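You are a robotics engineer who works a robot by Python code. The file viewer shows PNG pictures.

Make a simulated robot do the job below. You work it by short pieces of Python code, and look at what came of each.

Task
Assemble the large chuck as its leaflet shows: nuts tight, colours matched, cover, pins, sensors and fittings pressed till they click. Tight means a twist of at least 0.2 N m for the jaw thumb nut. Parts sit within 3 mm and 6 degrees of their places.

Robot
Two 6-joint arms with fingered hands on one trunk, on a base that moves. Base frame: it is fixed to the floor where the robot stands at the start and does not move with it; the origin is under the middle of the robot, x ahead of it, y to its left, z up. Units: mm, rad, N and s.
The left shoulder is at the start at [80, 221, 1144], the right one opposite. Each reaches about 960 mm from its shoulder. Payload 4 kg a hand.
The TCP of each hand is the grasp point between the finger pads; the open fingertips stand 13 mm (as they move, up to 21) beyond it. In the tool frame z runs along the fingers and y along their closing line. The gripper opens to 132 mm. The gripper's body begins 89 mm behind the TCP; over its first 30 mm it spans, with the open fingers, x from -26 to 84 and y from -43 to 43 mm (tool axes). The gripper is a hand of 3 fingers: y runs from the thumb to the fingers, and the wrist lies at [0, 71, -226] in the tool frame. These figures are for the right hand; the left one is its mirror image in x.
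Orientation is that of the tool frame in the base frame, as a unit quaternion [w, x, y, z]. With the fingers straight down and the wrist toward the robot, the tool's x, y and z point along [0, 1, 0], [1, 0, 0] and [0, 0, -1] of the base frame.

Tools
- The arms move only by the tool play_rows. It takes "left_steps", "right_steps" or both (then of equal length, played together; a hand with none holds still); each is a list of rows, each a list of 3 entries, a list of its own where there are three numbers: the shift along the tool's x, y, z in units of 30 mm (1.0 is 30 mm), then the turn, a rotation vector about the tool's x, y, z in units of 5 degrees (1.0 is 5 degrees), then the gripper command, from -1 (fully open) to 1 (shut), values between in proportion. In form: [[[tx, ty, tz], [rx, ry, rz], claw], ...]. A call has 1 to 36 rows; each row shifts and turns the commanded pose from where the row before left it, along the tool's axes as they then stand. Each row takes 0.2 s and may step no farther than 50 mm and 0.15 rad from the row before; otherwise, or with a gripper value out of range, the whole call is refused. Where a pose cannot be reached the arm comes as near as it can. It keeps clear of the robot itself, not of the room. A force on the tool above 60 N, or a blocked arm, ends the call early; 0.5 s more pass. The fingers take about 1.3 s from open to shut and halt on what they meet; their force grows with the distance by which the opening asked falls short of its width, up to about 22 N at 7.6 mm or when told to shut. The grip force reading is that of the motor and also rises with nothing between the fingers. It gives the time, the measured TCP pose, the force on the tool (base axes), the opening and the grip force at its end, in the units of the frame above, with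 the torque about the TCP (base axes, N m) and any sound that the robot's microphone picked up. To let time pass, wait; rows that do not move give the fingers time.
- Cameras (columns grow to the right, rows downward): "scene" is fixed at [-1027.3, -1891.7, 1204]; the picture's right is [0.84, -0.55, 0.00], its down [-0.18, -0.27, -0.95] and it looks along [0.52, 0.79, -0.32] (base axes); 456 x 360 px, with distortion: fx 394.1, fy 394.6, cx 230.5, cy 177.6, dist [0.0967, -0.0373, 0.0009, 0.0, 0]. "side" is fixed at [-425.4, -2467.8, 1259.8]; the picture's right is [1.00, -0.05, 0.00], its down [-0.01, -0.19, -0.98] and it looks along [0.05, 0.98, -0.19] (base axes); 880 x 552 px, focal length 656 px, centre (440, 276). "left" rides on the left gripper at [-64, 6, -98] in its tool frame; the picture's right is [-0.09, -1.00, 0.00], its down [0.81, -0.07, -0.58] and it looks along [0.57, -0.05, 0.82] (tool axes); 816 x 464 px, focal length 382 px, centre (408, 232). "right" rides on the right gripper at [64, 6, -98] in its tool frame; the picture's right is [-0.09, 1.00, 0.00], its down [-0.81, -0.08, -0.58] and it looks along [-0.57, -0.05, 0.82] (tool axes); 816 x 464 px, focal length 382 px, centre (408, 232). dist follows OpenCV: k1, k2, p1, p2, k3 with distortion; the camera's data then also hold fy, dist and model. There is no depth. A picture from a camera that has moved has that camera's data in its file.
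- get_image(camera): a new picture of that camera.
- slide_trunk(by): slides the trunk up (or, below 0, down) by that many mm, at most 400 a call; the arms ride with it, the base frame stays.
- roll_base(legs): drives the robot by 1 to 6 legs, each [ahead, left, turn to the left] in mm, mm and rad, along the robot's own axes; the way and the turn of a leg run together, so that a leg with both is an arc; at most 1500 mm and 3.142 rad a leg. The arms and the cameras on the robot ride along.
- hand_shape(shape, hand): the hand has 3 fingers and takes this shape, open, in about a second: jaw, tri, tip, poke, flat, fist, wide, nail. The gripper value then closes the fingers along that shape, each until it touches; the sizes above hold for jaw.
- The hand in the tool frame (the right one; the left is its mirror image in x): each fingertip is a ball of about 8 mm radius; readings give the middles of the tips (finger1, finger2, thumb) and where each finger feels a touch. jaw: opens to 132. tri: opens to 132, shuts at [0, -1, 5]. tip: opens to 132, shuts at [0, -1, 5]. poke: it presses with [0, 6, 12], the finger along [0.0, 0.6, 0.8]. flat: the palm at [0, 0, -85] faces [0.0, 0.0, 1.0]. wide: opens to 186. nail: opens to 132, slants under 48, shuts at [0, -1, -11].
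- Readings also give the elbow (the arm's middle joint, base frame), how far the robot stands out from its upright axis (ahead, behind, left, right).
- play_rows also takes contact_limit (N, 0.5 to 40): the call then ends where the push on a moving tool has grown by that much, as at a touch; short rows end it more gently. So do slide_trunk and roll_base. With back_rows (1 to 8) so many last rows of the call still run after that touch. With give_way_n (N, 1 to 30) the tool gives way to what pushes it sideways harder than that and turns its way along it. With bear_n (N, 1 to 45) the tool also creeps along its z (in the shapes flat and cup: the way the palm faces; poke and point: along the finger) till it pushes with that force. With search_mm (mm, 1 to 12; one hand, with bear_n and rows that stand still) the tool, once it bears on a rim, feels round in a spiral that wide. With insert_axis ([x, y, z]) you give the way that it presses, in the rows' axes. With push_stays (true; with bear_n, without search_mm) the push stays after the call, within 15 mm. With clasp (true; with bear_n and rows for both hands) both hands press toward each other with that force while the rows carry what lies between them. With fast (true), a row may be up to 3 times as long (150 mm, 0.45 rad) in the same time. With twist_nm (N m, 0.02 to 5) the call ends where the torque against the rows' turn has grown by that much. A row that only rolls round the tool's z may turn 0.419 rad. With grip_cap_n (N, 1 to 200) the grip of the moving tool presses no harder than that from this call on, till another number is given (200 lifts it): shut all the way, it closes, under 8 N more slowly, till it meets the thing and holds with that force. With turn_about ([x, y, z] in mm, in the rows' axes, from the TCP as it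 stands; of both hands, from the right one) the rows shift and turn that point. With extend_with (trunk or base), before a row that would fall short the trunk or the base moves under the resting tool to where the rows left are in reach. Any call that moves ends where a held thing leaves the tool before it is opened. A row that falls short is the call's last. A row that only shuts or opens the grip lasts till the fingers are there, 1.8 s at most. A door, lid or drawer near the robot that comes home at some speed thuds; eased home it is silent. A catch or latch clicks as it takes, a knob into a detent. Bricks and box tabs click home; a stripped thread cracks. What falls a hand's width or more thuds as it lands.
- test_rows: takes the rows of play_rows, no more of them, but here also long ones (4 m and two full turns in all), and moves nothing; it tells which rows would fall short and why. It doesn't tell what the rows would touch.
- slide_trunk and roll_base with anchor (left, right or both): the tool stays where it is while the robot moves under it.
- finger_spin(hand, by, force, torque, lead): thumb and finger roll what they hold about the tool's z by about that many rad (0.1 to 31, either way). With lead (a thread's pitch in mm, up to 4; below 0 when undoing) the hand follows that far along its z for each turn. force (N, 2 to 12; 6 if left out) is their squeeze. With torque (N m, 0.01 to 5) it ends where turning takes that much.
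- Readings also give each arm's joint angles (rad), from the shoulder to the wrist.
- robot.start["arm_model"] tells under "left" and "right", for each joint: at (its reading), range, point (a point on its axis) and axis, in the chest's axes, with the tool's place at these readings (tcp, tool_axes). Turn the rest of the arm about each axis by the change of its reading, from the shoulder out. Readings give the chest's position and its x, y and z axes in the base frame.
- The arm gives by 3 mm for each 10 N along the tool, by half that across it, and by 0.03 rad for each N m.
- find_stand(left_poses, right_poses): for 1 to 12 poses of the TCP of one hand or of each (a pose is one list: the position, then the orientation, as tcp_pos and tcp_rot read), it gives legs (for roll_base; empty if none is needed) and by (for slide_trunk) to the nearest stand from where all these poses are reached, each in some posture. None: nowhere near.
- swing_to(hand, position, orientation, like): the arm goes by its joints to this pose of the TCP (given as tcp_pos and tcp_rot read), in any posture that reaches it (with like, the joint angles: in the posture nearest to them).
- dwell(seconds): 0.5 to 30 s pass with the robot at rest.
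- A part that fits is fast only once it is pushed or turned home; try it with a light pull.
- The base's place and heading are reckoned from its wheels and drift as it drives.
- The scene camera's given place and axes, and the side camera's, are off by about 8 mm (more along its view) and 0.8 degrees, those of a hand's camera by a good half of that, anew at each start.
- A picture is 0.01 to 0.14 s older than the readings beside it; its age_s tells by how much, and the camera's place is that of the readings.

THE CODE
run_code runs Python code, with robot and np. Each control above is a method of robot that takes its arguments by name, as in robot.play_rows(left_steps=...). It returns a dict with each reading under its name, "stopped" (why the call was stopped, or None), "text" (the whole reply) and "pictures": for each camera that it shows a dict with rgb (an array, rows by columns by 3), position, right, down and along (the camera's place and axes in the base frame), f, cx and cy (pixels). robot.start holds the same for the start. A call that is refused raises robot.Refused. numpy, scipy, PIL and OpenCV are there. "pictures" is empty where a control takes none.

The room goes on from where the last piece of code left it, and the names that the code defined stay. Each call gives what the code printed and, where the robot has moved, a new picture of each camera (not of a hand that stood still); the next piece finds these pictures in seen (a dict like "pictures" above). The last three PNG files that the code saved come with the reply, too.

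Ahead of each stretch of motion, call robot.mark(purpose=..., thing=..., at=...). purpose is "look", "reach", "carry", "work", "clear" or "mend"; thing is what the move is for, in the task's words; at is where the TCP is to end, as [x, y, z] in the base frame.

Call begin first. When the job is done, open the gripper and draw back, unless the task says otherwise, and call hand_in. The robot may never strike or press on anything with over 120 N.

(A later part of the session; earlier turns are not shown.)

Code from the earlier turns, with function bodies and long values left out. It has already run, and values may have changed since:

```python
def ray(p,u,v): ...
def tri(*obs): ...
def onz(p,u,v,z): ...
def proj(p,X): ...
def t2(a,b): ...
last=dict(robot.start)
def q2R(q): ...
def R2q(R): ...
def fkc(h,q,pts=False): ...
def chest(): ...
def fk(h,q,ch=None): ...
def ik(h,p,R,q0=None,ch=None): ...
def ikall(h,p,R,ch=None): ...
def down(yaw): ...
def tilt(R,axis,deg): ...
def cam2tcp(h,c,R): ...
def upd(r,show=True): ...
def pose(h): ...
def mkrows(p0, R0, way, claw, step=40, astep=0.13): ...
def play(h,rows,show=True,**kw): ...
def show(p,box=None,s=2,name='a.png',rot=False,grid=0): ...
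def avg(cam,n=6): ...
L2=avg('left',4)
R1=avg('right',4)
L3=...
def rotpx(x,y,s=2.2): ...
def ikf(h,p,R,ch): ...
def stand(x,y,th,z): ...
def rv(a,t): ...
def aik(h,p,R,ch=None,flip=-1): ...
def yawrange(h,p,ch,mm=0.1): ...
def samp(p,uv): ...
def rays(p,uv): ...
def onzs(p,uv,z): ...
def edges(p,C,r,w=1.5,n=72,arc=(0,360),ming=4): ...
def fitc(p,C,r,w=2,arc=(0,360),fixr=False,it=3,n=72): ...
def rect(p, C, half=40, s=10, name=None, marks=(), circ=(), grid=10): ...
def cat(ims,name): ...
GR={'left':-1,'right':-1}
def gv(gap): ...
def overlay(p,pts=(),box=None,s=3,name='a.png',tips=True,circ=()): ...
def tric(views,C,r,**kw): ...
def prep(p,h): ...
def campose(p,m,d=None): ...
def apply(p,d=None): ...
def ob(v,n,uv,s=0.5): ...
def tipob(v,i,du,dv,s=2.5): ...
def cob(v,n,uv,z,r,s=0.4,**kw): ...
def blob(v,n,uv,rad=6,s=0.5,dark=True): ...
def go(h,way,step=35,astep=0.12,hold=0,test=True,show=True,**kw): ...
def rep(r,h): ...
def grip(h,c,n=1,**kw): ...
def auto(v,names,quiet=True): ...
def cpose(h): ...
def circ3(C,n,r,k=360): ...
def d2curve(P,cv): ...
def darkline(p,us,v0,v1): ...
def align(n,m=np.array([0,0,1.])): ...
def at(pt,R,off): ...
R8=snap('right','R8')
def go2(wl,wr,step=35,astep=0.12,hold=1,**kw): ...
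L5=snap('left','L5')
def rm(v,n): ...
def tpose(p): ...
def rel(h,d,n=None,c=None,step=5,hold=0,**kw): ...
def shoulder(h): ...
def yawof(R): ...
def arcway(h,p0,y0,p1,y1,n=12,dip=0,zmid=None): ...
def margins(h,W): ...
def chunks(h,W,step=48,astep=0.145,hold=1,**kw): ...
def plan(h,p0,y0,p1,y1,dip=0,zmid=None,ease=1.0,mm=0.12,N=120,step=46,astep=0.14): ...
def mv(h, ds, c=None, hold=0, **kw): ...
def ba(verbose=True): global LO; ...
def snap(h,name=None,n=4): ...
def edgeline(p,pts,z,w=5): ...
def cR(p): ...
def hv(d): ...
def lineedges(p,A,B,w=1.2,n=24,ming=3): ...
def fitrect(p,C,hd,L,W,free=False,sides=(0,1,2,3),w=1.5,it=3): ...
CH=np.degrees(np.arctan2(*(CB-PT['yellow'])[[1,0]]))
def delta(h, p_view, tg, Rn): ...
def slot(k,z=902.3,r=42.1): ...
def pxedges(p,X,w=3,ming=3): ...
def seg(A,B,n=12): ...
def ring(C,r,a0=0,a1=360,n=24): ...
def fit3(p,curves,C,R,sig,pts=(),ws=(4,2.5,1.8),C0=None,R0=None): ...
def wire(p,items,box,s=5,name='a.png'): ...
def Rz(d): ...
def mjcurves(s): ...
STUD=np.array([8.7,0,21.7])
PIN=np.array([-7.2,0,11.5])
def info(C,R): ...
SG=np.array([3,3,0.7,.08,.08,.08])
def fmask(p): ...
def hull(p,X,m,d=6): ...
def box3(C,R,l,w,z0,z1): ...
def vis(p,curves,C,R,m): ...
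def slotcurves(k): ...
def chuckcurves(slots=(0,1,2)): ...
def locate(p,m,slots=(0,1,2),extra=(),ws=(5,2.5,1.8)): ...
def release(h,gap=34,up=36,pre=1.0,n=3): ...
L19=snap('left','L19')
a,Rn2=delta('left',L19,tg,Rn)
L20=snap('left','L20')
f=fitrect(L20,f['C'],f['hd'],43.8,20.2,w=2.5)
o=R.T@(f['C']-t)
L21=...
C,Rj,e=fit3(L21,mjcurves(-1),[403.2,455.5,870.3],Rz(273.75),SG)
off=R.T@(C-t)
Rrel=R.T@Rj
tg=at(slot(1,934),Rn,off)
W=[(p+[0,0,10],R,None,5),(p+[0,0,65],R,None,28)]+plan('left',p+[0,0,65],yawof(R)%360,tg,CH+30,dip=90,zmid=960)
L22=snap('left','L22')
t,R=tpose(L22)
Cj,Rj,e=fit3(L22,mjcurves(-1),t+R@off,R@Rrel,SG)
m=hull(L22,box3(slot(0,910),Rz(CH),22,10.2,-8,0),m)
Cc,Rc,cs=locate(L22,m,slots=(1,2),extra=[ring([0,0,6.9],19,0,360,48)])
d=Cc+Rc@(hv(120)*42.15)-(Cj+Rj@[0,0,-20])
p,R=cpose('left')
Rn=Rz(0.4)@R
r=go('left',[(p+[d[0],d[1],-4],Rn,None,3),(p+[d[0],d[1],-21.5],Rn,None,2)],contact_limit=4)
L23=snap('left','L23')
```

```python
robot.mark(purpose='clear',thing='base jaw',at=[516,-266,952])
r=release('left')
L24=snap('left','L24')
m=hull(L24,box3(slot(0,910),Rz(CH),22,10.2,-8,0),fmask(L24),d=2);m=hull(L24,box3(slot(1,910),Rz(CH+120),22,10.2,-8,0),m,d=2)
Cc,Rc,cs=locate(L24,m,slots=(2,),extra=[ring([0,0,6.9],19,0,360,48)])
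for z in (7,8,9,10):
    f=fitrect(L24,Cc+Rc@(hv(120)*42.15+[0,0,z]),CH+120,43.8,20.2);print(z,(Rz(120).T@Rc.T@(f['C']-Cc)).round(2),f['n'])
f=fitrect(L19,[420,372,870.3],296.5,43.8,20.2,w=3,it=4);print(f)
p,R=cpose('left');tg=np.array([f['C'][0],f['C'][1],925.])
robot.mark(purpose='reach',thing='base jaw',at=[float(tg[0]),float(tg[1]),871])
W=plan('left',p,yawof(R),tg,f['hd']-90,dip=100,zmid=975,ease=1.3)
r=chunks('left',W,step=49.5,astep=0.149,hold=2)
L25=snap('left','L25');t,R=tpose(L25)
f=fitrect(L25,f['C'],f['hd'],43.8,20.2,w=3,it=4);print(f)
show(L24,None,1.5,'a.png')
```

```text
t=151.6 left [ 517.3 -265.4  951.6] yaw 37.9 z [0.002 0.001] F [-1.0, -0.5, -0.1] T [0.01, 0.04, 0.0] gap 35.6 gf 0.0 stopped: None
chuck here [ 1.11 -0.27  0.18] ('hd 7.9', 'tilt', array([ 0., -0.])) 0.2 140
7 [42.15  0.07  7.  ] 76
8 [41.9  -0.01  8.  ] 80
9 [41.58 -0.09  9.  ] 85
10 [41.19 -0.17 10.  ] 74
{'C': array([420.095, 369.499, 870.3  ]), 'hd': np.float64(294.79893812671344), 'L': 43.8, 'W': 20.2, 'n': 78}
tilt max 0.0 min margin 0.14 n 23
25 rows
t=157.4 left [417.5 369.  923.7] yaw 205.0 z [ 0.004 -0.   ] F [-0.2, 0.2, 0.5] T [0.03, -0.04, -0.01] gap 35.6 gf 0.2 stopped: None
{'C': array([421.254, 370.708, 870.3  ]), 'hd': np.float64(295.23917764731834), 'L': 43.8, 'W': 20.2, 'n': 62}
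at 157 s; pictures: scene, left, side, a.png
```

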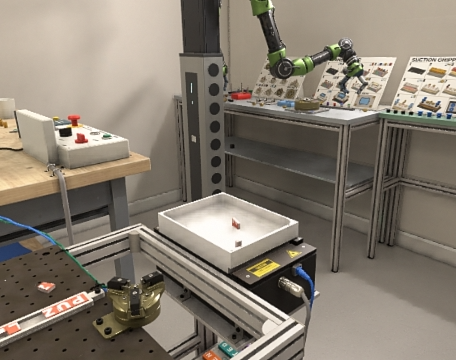

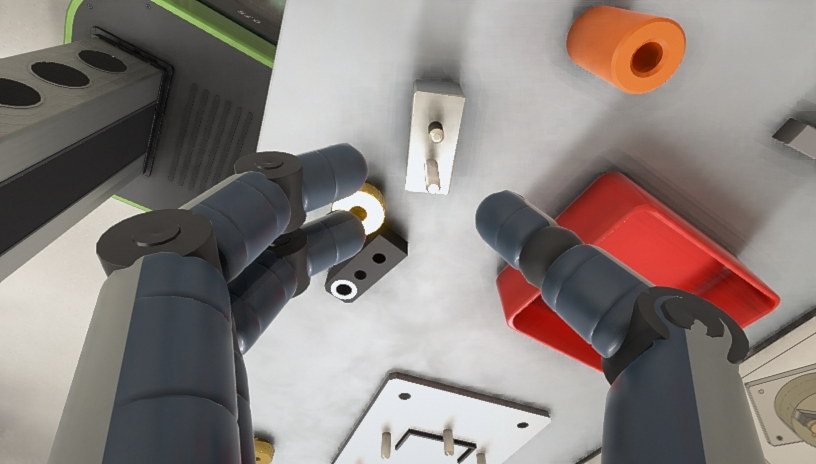

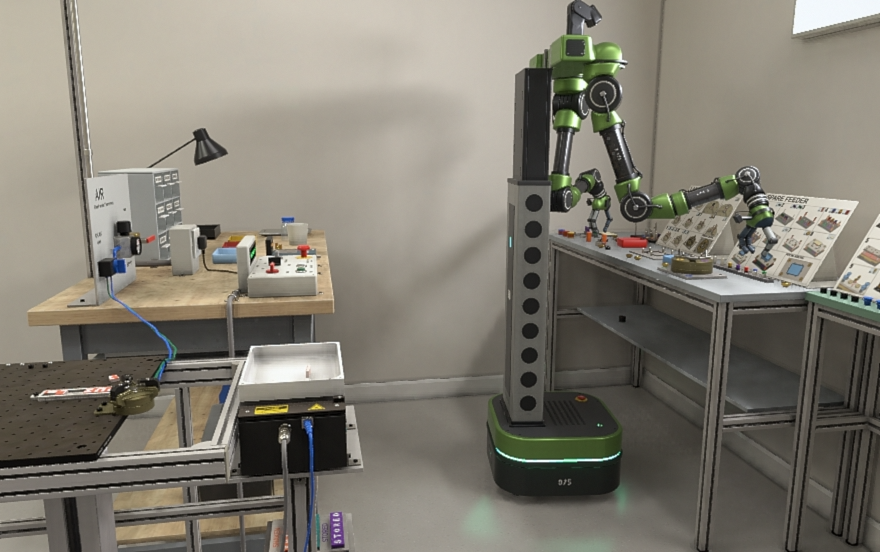

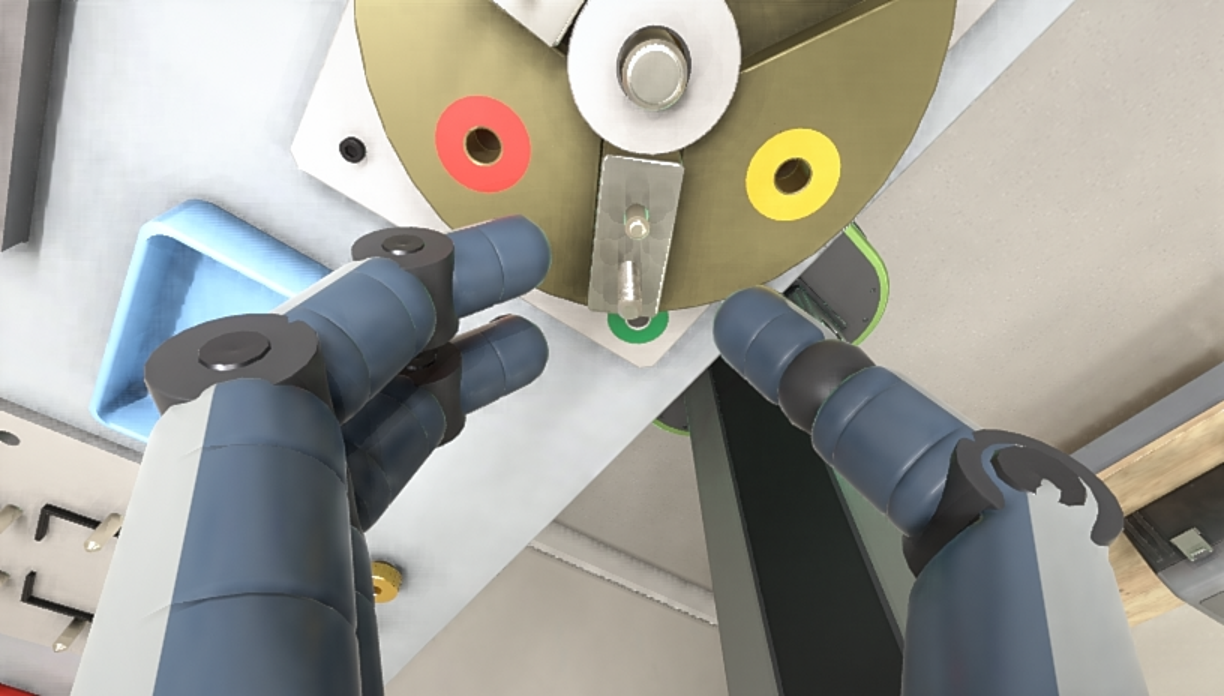

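```python
Rn=down(f['hd']-90);tg=at(f['C'],Rn,[1,-0.1,1.0]);a,Rn2=delta('left',L25,tg,Rn)
r=go('left',[(a+[0,0,28],Rn2,gv(29),12),(a,Rn2,None,8)],hold=1,contact_limit=4)
L26=snap('left','L26');t,R=tpose(L26);f=fitrect(L26,f['C'],f['hd'],43.8,20.2,w=2.5);print(f,R.T@(f['C']-t),yawof(R)+360-f['hd'])
o=R.T@(f['C']-t)
if r['stopped'] is None and abs(o[1])<1.6 and abs(o[0]-1)<2:
    r=grip('left',1);L27=snap('left','L27')
    t,R=tpose(L27);C,Rj,e=fit3(L27,mjcurves(-1),f['C'],Rz(f['hd']),SG);off=R.T@(C-t);Rrel=R.T@Rj;print(info(C,Rj),e,off)
    p,R=cpose('left');Rn=down(CH+150);tg=at(slot(2,962),Rn,off)
    W=[(p+[0,0,10],R,None,5),(p+[0,0,65],R,None,28)]+plan('left',p+[0,0,65],yawof(R)%360,tg,CH+150-360,dip=0,zmid=975)
    print(len(W));print(np.array([np.r_[w[0],aik('left',w[0],w[1])[0]] for w in W[::2]]).round(1))
```

```text
t=160.1 left [419.1 373.1 870.3] yaw 205.5 z [-0.006  0.004] F [0.0, -0.6, 0.7] T [0.03, -0.04, 0.01] gap 30.2 gf 0.0 stopped: None
{'C': array([420.385, 370.611, 870.3  ]), 'hd': np.float64(295.3116129294739), 'L': 43.8, 'W': 20.2, 'n': 68} [ 0.768 -1.349  0.62 ] -89.84715069026177
t=161.3 left [419.2 373.4 870. ] yaw 205.5 z [-0.006  0.004] F [0.7, -0.6, -0.2] T [0.0, 0.0, -0.02] gap 15.8 gf 14.3 stopped: None
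   | left_touch: [[-11.3, 10.4, 4.8], [11.5, 9.1, 5.0], [0.1, -10.0, 3.7]]
   tips [[-12.6, 15.8, 5.7], [11.9, 14.5, 5.2], [-0.7, -16.8, 3.3]]
(array([419.55, 369.74, 870.3 ]), 'hd 294.8', 'tilt', array([-2. , -1.1])) 0.45 [1.37  0.074 0.278]
tilt max 48.0 min margin 0.13 n 60
62
[[ 419.2  373.4  880.     0.9   -0.4    0.     2.1    0.3   -1.1    2.6]
 [ 429.1  370.2  936.8    0.9   -0.3    0.     2.3    0.4   -1.3    2.6]
 [ 448.9  362.7  940.5    0.9   -0.3    0.     2.2    0.5   -1.4    2.4]
 [ 468.6  353.6  944.1    0.8   -0.2    0.     2.2    0.6   -1.5    2.3]
 [ 488.   342.8  947.6    0.8   -0.2    0.     2.2    0.7   -1.6    2.1]
 [ 507.   330.5  951.1    0.8   -0.2    0.     2.2    0.7   -1.7    1.9]
 [ 525.5  316.5  954.4    0.7   -0.2    0.     2.2    0.8   -1.7    1.7]
 [ 543.4  301.   957.5    0.7   -0.2    0.     2.2    0.8   -1.7    1.5]
 [ 560.5  283.8  960.5    0.6   -0.2    0.     2.2    0.8   -1.7    1.2]
 [ 576.7  265.2  963.2    0.5   -0.2    0.     2.2    0.7   -1.7    1. ]
 [ 591.9  245.   965.7    0.5   -0.2    0.     2.2    0.7   -1.8    0.8]
 [ 606.   223.5  968.     0.4   -0.2    0.     2.2    0.6   -1.8    0.7]
 [ 618.9  200.5  970.1    0.3   -0.2    0.     2.2    0.5   -1.8    0.5]
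 [ 630.4  176.3  971.8    0.2   -0.2    0.     2.2    0.4   -1.8    0.4]
 [ 640.4  150.9  973.3    0.1   -0.1    0.     2.1    0.3   -1.8    0.3]
 [ 648.9  124.3  974.5   -0.    -0.1    0.     2.1    0.1   -1.9    0.2]
 [ 655.7   96.8  975.4   -0.1   -0.1    0.     2.1    0.    -1.9    0. ]
 [ 660.7   68.3  976.    -0.2   -0.1    0.     2.1   -0.1   -1.9   -0.1]
 [ 663.9   39.   976.4   -0.3   -0.     0.     2.1   -0.2   -1.9   -0.2]
 [ 665.2    9.   976.4   -0.4   -0.     0.     2.    -0.3   -1.8   -0.4]
 [ 664.4  -21.5  976.2   -0.5   -0.     0.     2.    -0.4   -1.8   -0.5]
 [ 661.6  -52.4  975.7   -0.6    0.     0.     1.9   -0.5   -1.8   -0.7]
 [ 656.8  -83.6  975.    -0.6    0.1    0.     1.9   -0.6   -1.8   -0.9]
 [ 649.7 -114.9  974.1   -0.7    0.1    0.     1.8   -0.7   -1.7   -1.1]
 [ 640.5 -146.2  973.    -0.8    0.2    0.     1.8   -0.7   -1.7   -1.3]
 [ 629.1 -177.4  971.6   -0.8    0.3    0.     1.7   -0.7   -1.7   -1.5]
 [ 615.4 -208.2  970.2   -0.9    0.3    0.     1.6   -0.7   -1.7   -1.7]
 [ 599.6 -238.6  968.5   -0.9    0.4    0.     1.5   -0.7   -1.6   -1.9]
 [ 581.5 -268.3  966.8   -1.     0.4    0.     1.5   -0.6   -1.6   -2.1]
 [ 561.2 -297.3  965.    -1.     0.4    0.     1.5   -0.6   -1.5   -2.2]
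 [ 538.8 -325.3  963.2   -1.1    0.4    0.     1.5   -0.5   -1.4   -2.4]]
at 161 s; pictures: scene, left, side
```

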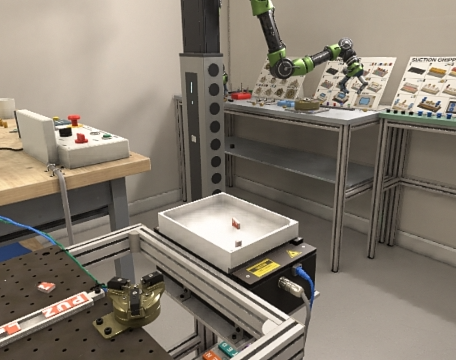

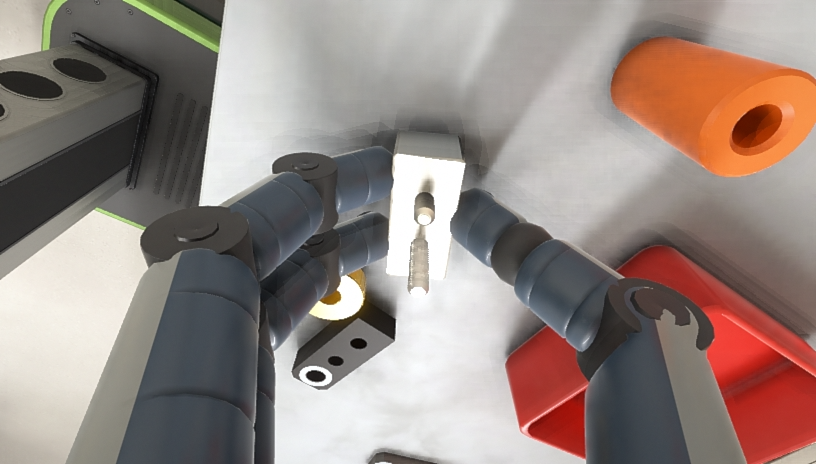

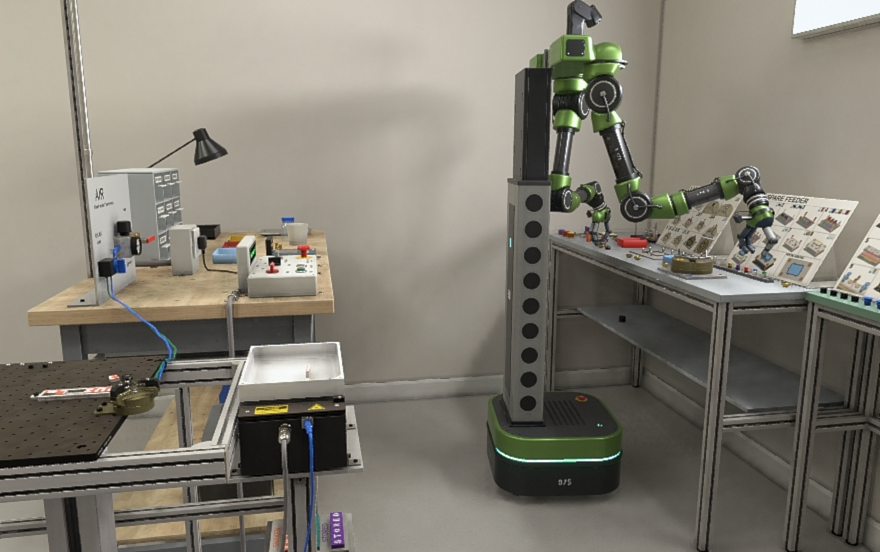

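```python
p,R=cpose('left')
W=[(p+[0,0,10],R,None,5),(p+[0,0,65],R,None,28)]+plan('left',p+[0,0,65],yawof(R)%360,tg,CH+150-360,dip=0,zmid=975,N=240,astep=0.147)+[(tg+[0,0,-28],down(CH+150),None,14)]
rows=mkrows(p,R,[w[:2] for w in W[1::2]]+[W[-1][:2]],1,step=200,astep=0.5);print(len(rows),len(W))
print(robot.test_rows(left_steps=rows)['text'])
print(last['right_elbow'],fk('right',last['right_joint angles'])[2][5],fk('left',aik('left',*W[-1][:2])[0])[2][[3,5]])
```

```text
tilt max 48.0 min margin 0.13 n 57
31 60
left hand would fall short: row 29, 30, 31 (row 29: the arm would meet the other arm; short by 5.0 mm and 0.035 rad; the last pose is in reach with the trunk moved by -200.0 mm; with extend_with the robot looks for a place from which the rows are in reach)
left fingertips at the last pose, as now bent (base frame): [[516.0, -323.0, 935.0], [507.0, -345.0, 935.0], [541.0, -346.0, 936.0]]
[325.0, -329.2, 1086.1] [ 637.736 -440.947 1173.932] [[ 298.318  -12.048 1115.47 ]
 [ 461.571 -311.758 1159.407]]
at 161 s; pictures: scene, side
```

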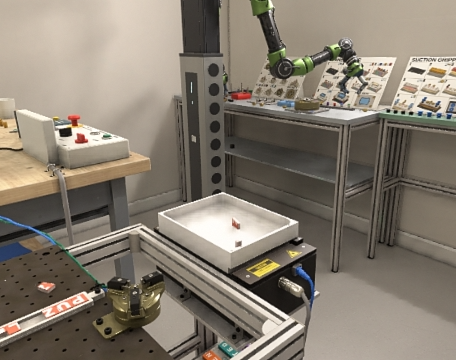

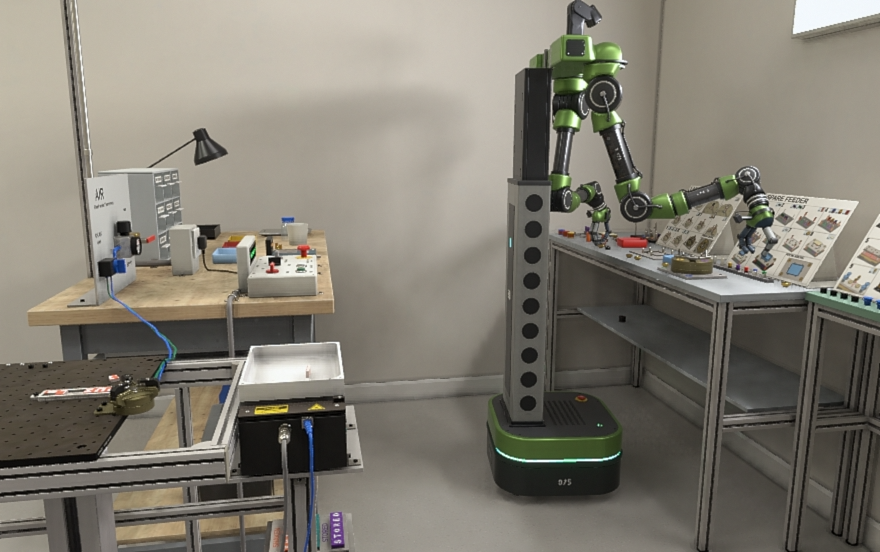

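```python
def both(Wl,Wr,hold=2,step=49.5,astep=0.149,rstep=25,**kw):
    rl=mkrows(*cpose('left'),Wl,GR['left'],step,astep);rr=mkrows(*cpose('right'),Wr,GR['right'],rstep,astep)
    n=max(len(rl),len(rr))+hold
    for rows in (rl,rr): rows+=[[[0,0,0],[0,0,0],rows[-1][2]]]*(n-len(rows))
    print(n,'rows');t=robot.test_rows(left_steps=rl[:36],right_steps=rr[:36])['text']
    if 'fall short' in t: print(t);raise RuntimeError('short')
    for i in range(0,n,36):
        r=robot.play_rows(left_steps=rl[i:i+36],right_steps=rr[i:i+36],**kw);upd(r,False)
        if r['stopped']: break
    GR['left']=rl[-1][2];GR['right']=rr[-1][2];rep(r,'left');rep(r,'right');return r
robot.mark(purpose='carry',thing='base jaw',at=slot(2,915).tolist())
r=both(W,[([615,-625,950],down(85))]);print(last['left_fingertips'])
STUD=np.array([8.2,0,22.]);PIN=np.array([-8,0,11.3])
L28=snap('left','L28');t,R=tpose(L28)
Cj,Rj,e=fit3(L28,mjcurves(-1),t+R@off,R@Rrel,SG);print(info(Cj,Rj),e,R.T@(Cj-t))
m=hull(L28,box3(Cj,Rj,22,10.2,-20,0),fmask(L28),d=2);m=hull(L28,box3(Cj,Rj,12,3,0,22),m)
for k in (0,1): m=hull(L28,box3(slot(k,910),Rz(CH+120*k),22,10.2,-8,0),m)
Cc,Rc,cs=locate(L28,m,slots=(2,),extra=[ring([0,0,6.9],19,0,360,48)])
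wire(L28,[(cs,Cc,Rc,'cyan'),(mjcurves(-1)+[ring(STUD,2.4),ring(PIN,1.7)],Cj,Rj,'red')],(260,0,600,320),4)
d=Cc+Rc@(hv(240)*42.15)-(Cj+Rj@[0,0,-20]);print(d)
```

```text
65 rows
t=175.7 left [ 525.6 -339.2  939.5] yaw 157.9 z [ 0.    -0.005] F [-0.3, -0.8, -1.4] T [0.0, 0.0, 0.01] gap 15.8 gf 14.1 stopped: None
   | left_touch: [[-11.5, 8.9, 5.2], [10.7, 8.4, 5.7], [0.3, -10.9, 4.1]]
t=175.7 right [ 614.5 -624.6  949.1] yaw 85.1 z [0.002 0.001] F [0.4, 0.6, 0.6] T [0.01, 0.05, 0.0] gap 49.9 gf 0.0 stopped: None
[[-11.9, 14.3, 4.9], [12.4, 13.7, 5.0], [-0.7, -16.8, 3.3]]
(array([ 524.91, -343.07,  939.14]), 'hd 247.8', 'tilt', array([-0. , -0.2])) 0.31 [ 1.558 -0.17   0.959]
chuck here [ 0.13 -0.18 -0.  ] ('hd 7.9', 'tilt', array([ 0., -0.])) 0.2 121
[  1.438   2.656 -16.851]
at 176 s; pictures: scene, right, left, side, a.png
```

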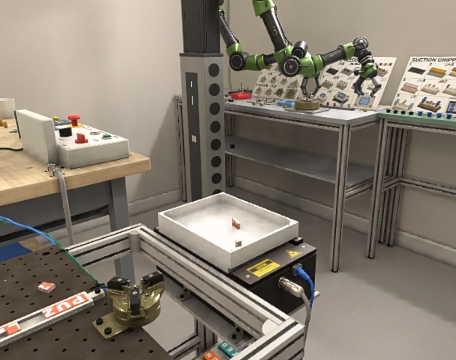

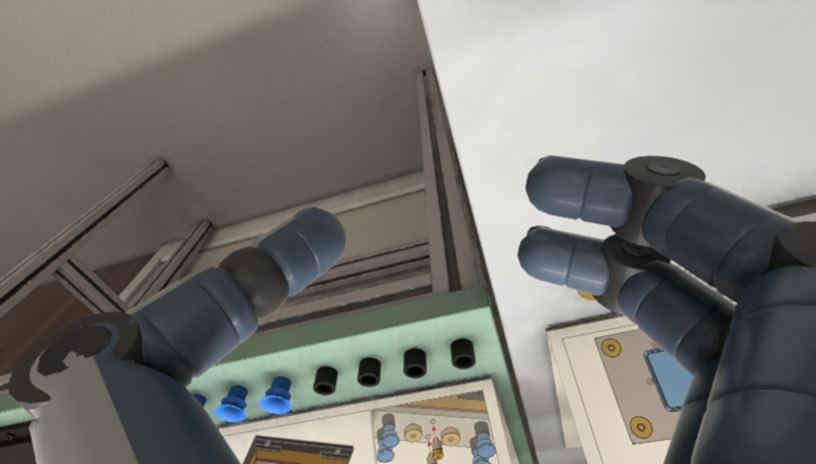

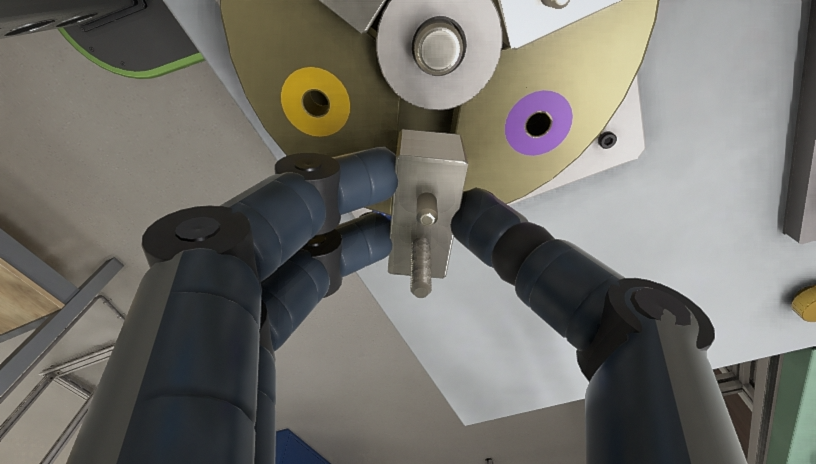

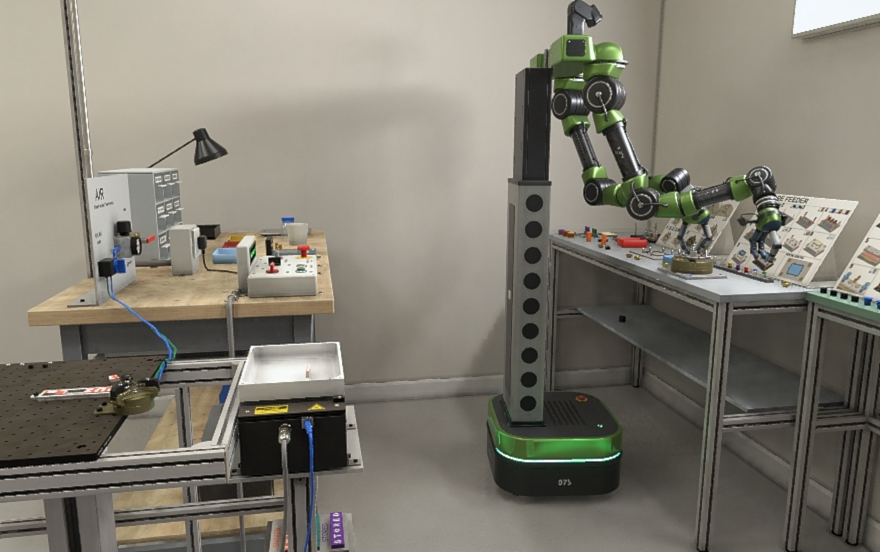

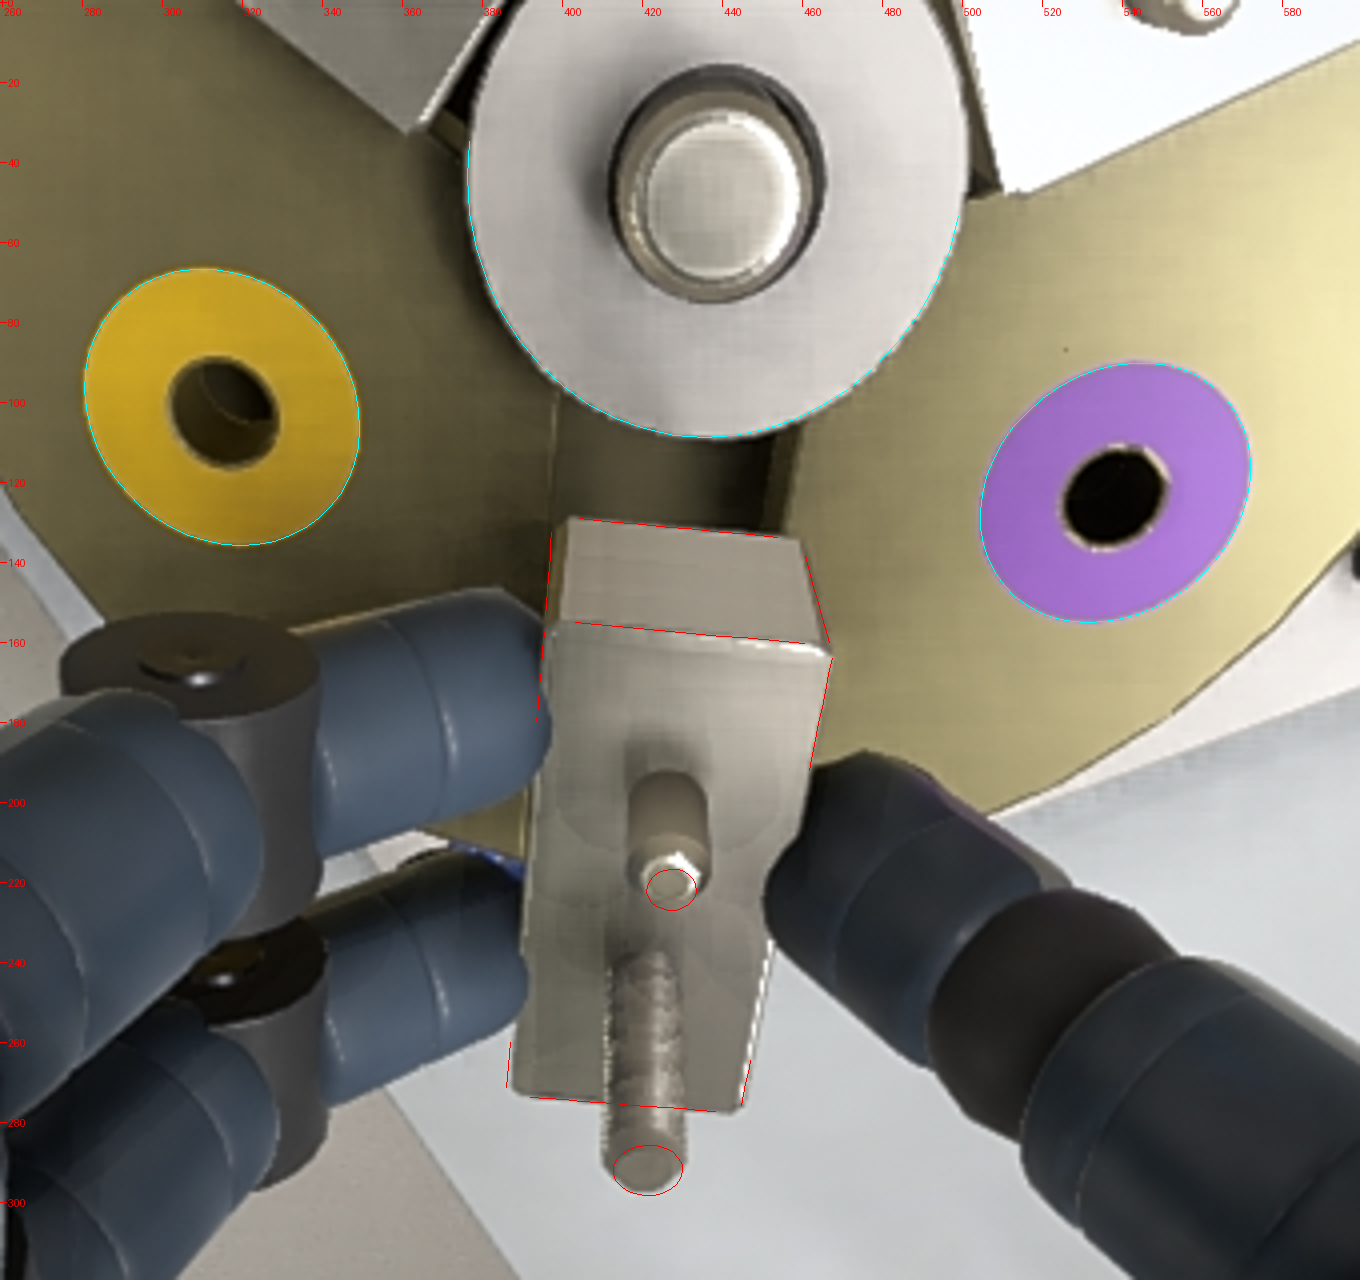

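```python
r=mv('left',[([d[0],d[1],-8],3),([0,0,-17],2)],contact_limit=4)
L29=snap('left','L29');show(L29,(340,70,540,320),4,'a.png')
```

```text
t=178.6 left [ 527.1 -336.7  919.8] yaw 157.8 z [ 0.001 -0.006] F [-1.6, 0.0, -2.8] T [0.02, 0.03, -0.02] gap 16.3 gf 13.4 stopped: stopped in row 12 (left hand): the force on the tool changed by as much as was asked; the commanded pose now lies on the row's line, as far along as the tool got
   | left_touch: [[-11.5, 8.9, 5.1], [10.8, 8.9, 5.2], [0.2, -9.9, 3.8]]
at 179 s; pictures: scene, left, side, a.png
```

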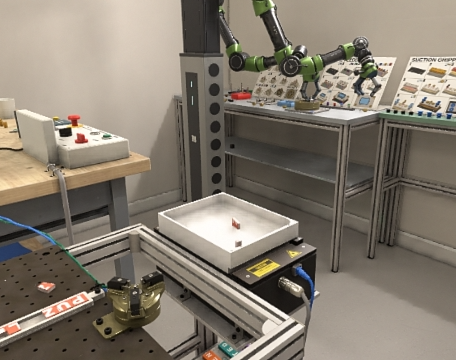

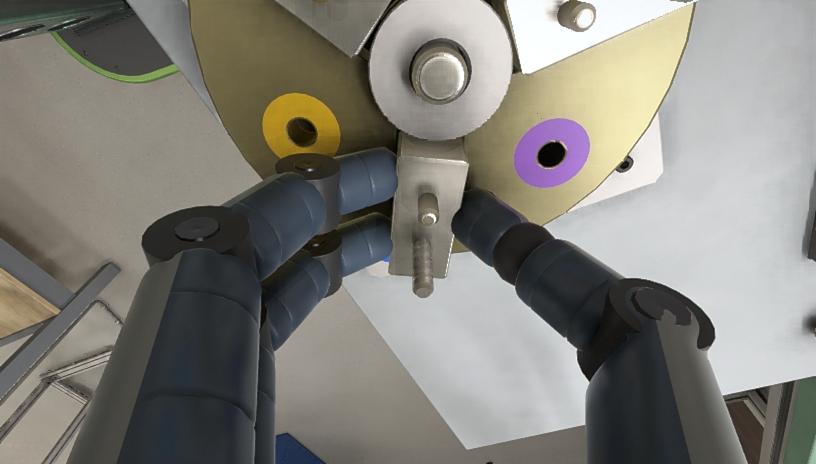

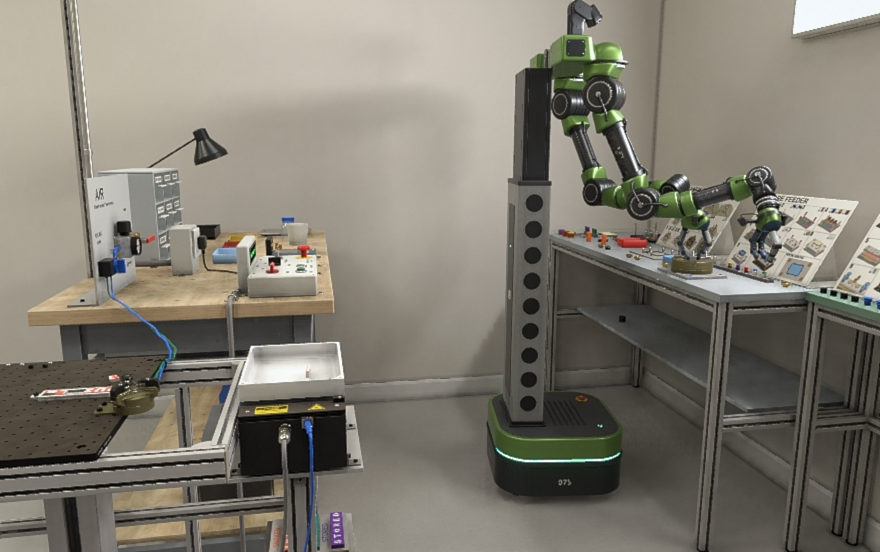

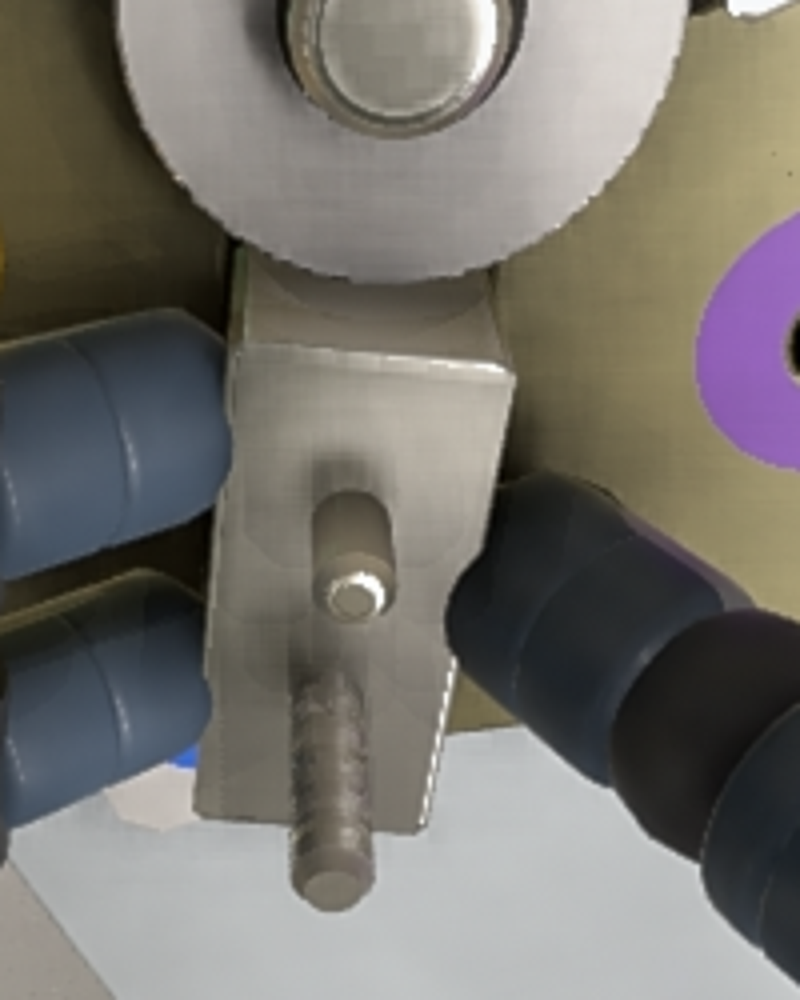

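```python
r=mv('left',[([-0.6,0.2,-3.8],1.3)],contact_limit=8)
if last['left_tcp_pos'][2]<918.5:
    robot.mark(purpose='clear',thing='base jaw',at=[527,-337,955])
    r=release('left',up=40)
    L30=snap('left','L30');m=fmask(L30)
    for k in range(3): m=hull(L30,box3(slot(k,910),Rz(CH+120*k),22,10.2,-8,0),m,d=2)
    Cc,Rc,cs=locate(L30,m,slots=(),extra=[ring([0,0,6.9],19,0,360,48)])
    for z in (7,8,9,10):
        f=fitrect(L30,Cc+Rc@(hv(240)*42.15+[0,0,z]),CH+240,43.8,20.2,True);print(z,(Rz(240).T@Rc.T@(f['C']-Cc)).round(2),f['L'],f['W'],f['n'])
    wire(L30,[(cs,Cc,Rc,'cyan'),([ring(STUD,2.4),ring(PIN,1.7)],Cc+Rc@(hv(240)*42+[0,0,8]),Rc@Rz(240),'red')],(300,0,560,260),4)
```

```text
t=179.6 left [ 527.3 -336.8  917.1] yaw 157.9 z [ 0.002 -0.008] F [0.3, 0.1, -2.0] T [-0.03, 0.03, -0.02] gap 16.3 gf 14.3 stopped: None
   | left_touch: [[-11.5, 8.7, 5.2], [11.1, 9.2, 4.4], [0.0, -10.1, 3.4]]
t=181.3 left [ 527.8 -335.5  958. ] yaw 157.9 z [ 0.002 -0.008] F [0.4, 0.2, -0.7] T [0.0, 0.02, 0.01] gap 33.2 gf 0.1 stopped: None
chuck here [ 0.72 -0.28  0.33] ('hd 7.9', 'tilt', array([ 0., -0.])) 0.2 119
7 [42.24  0.38  7.  ] 44.27794541250676 20.109643209284535 85
8 [41.77  0.3   8.  ] 43.961907399795074 19.966483164195743 85
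9 [41.34  0.23  9.  ] 43.71253335365722 19.8301809779702 84
10 [40.89  0.15 10.  ] 43.40502106762613 19.689259387355513 84
at 181 s; pictures: scene, left, side, a.png
```

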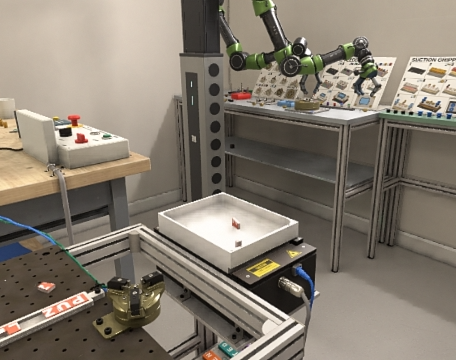

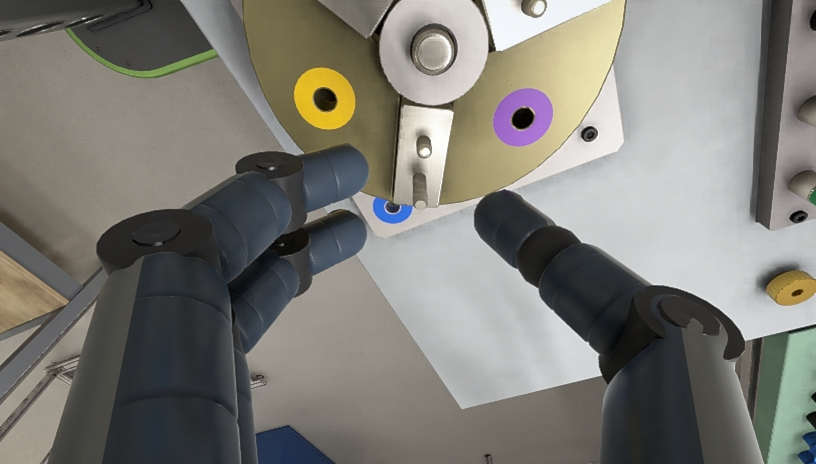

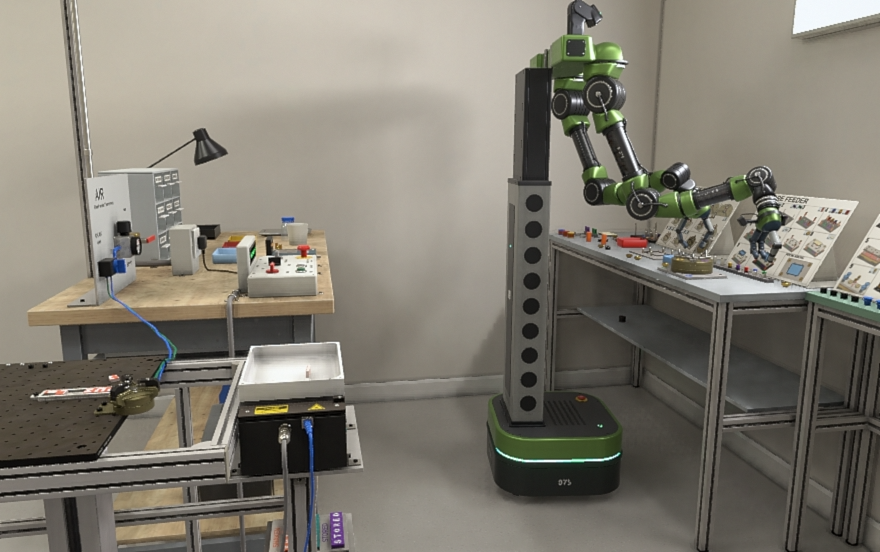

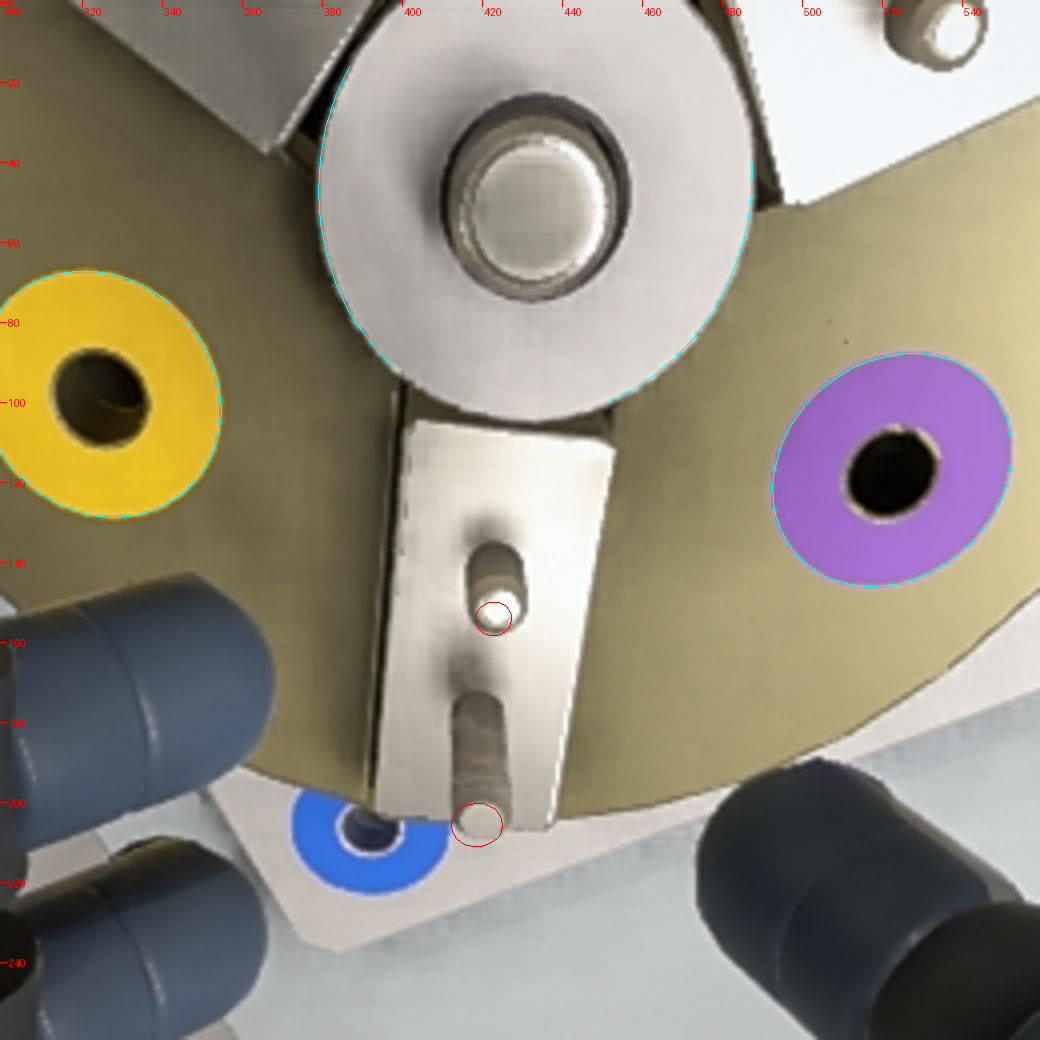

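```python
cat([rect(L3,[425,295,865],40,7),rect(L25,[425,295,865],40,7),rect(L26,[425,295,865],40,7)],'a.png')
cat([rect(L3,[476,520,865],40,7),rect(L5,[476,520,865],40,7),rect(L19,[476,520,865],40,7)],'b.png')
cat([rect(L2,[805,-82,865],40,7),rect(R1,[805,-82,865],40,7),rect(R8,[805,-82,865],40,7)],'c.png')
```

```text
at 181 s; pictures: a.png, b.png, c.png
```

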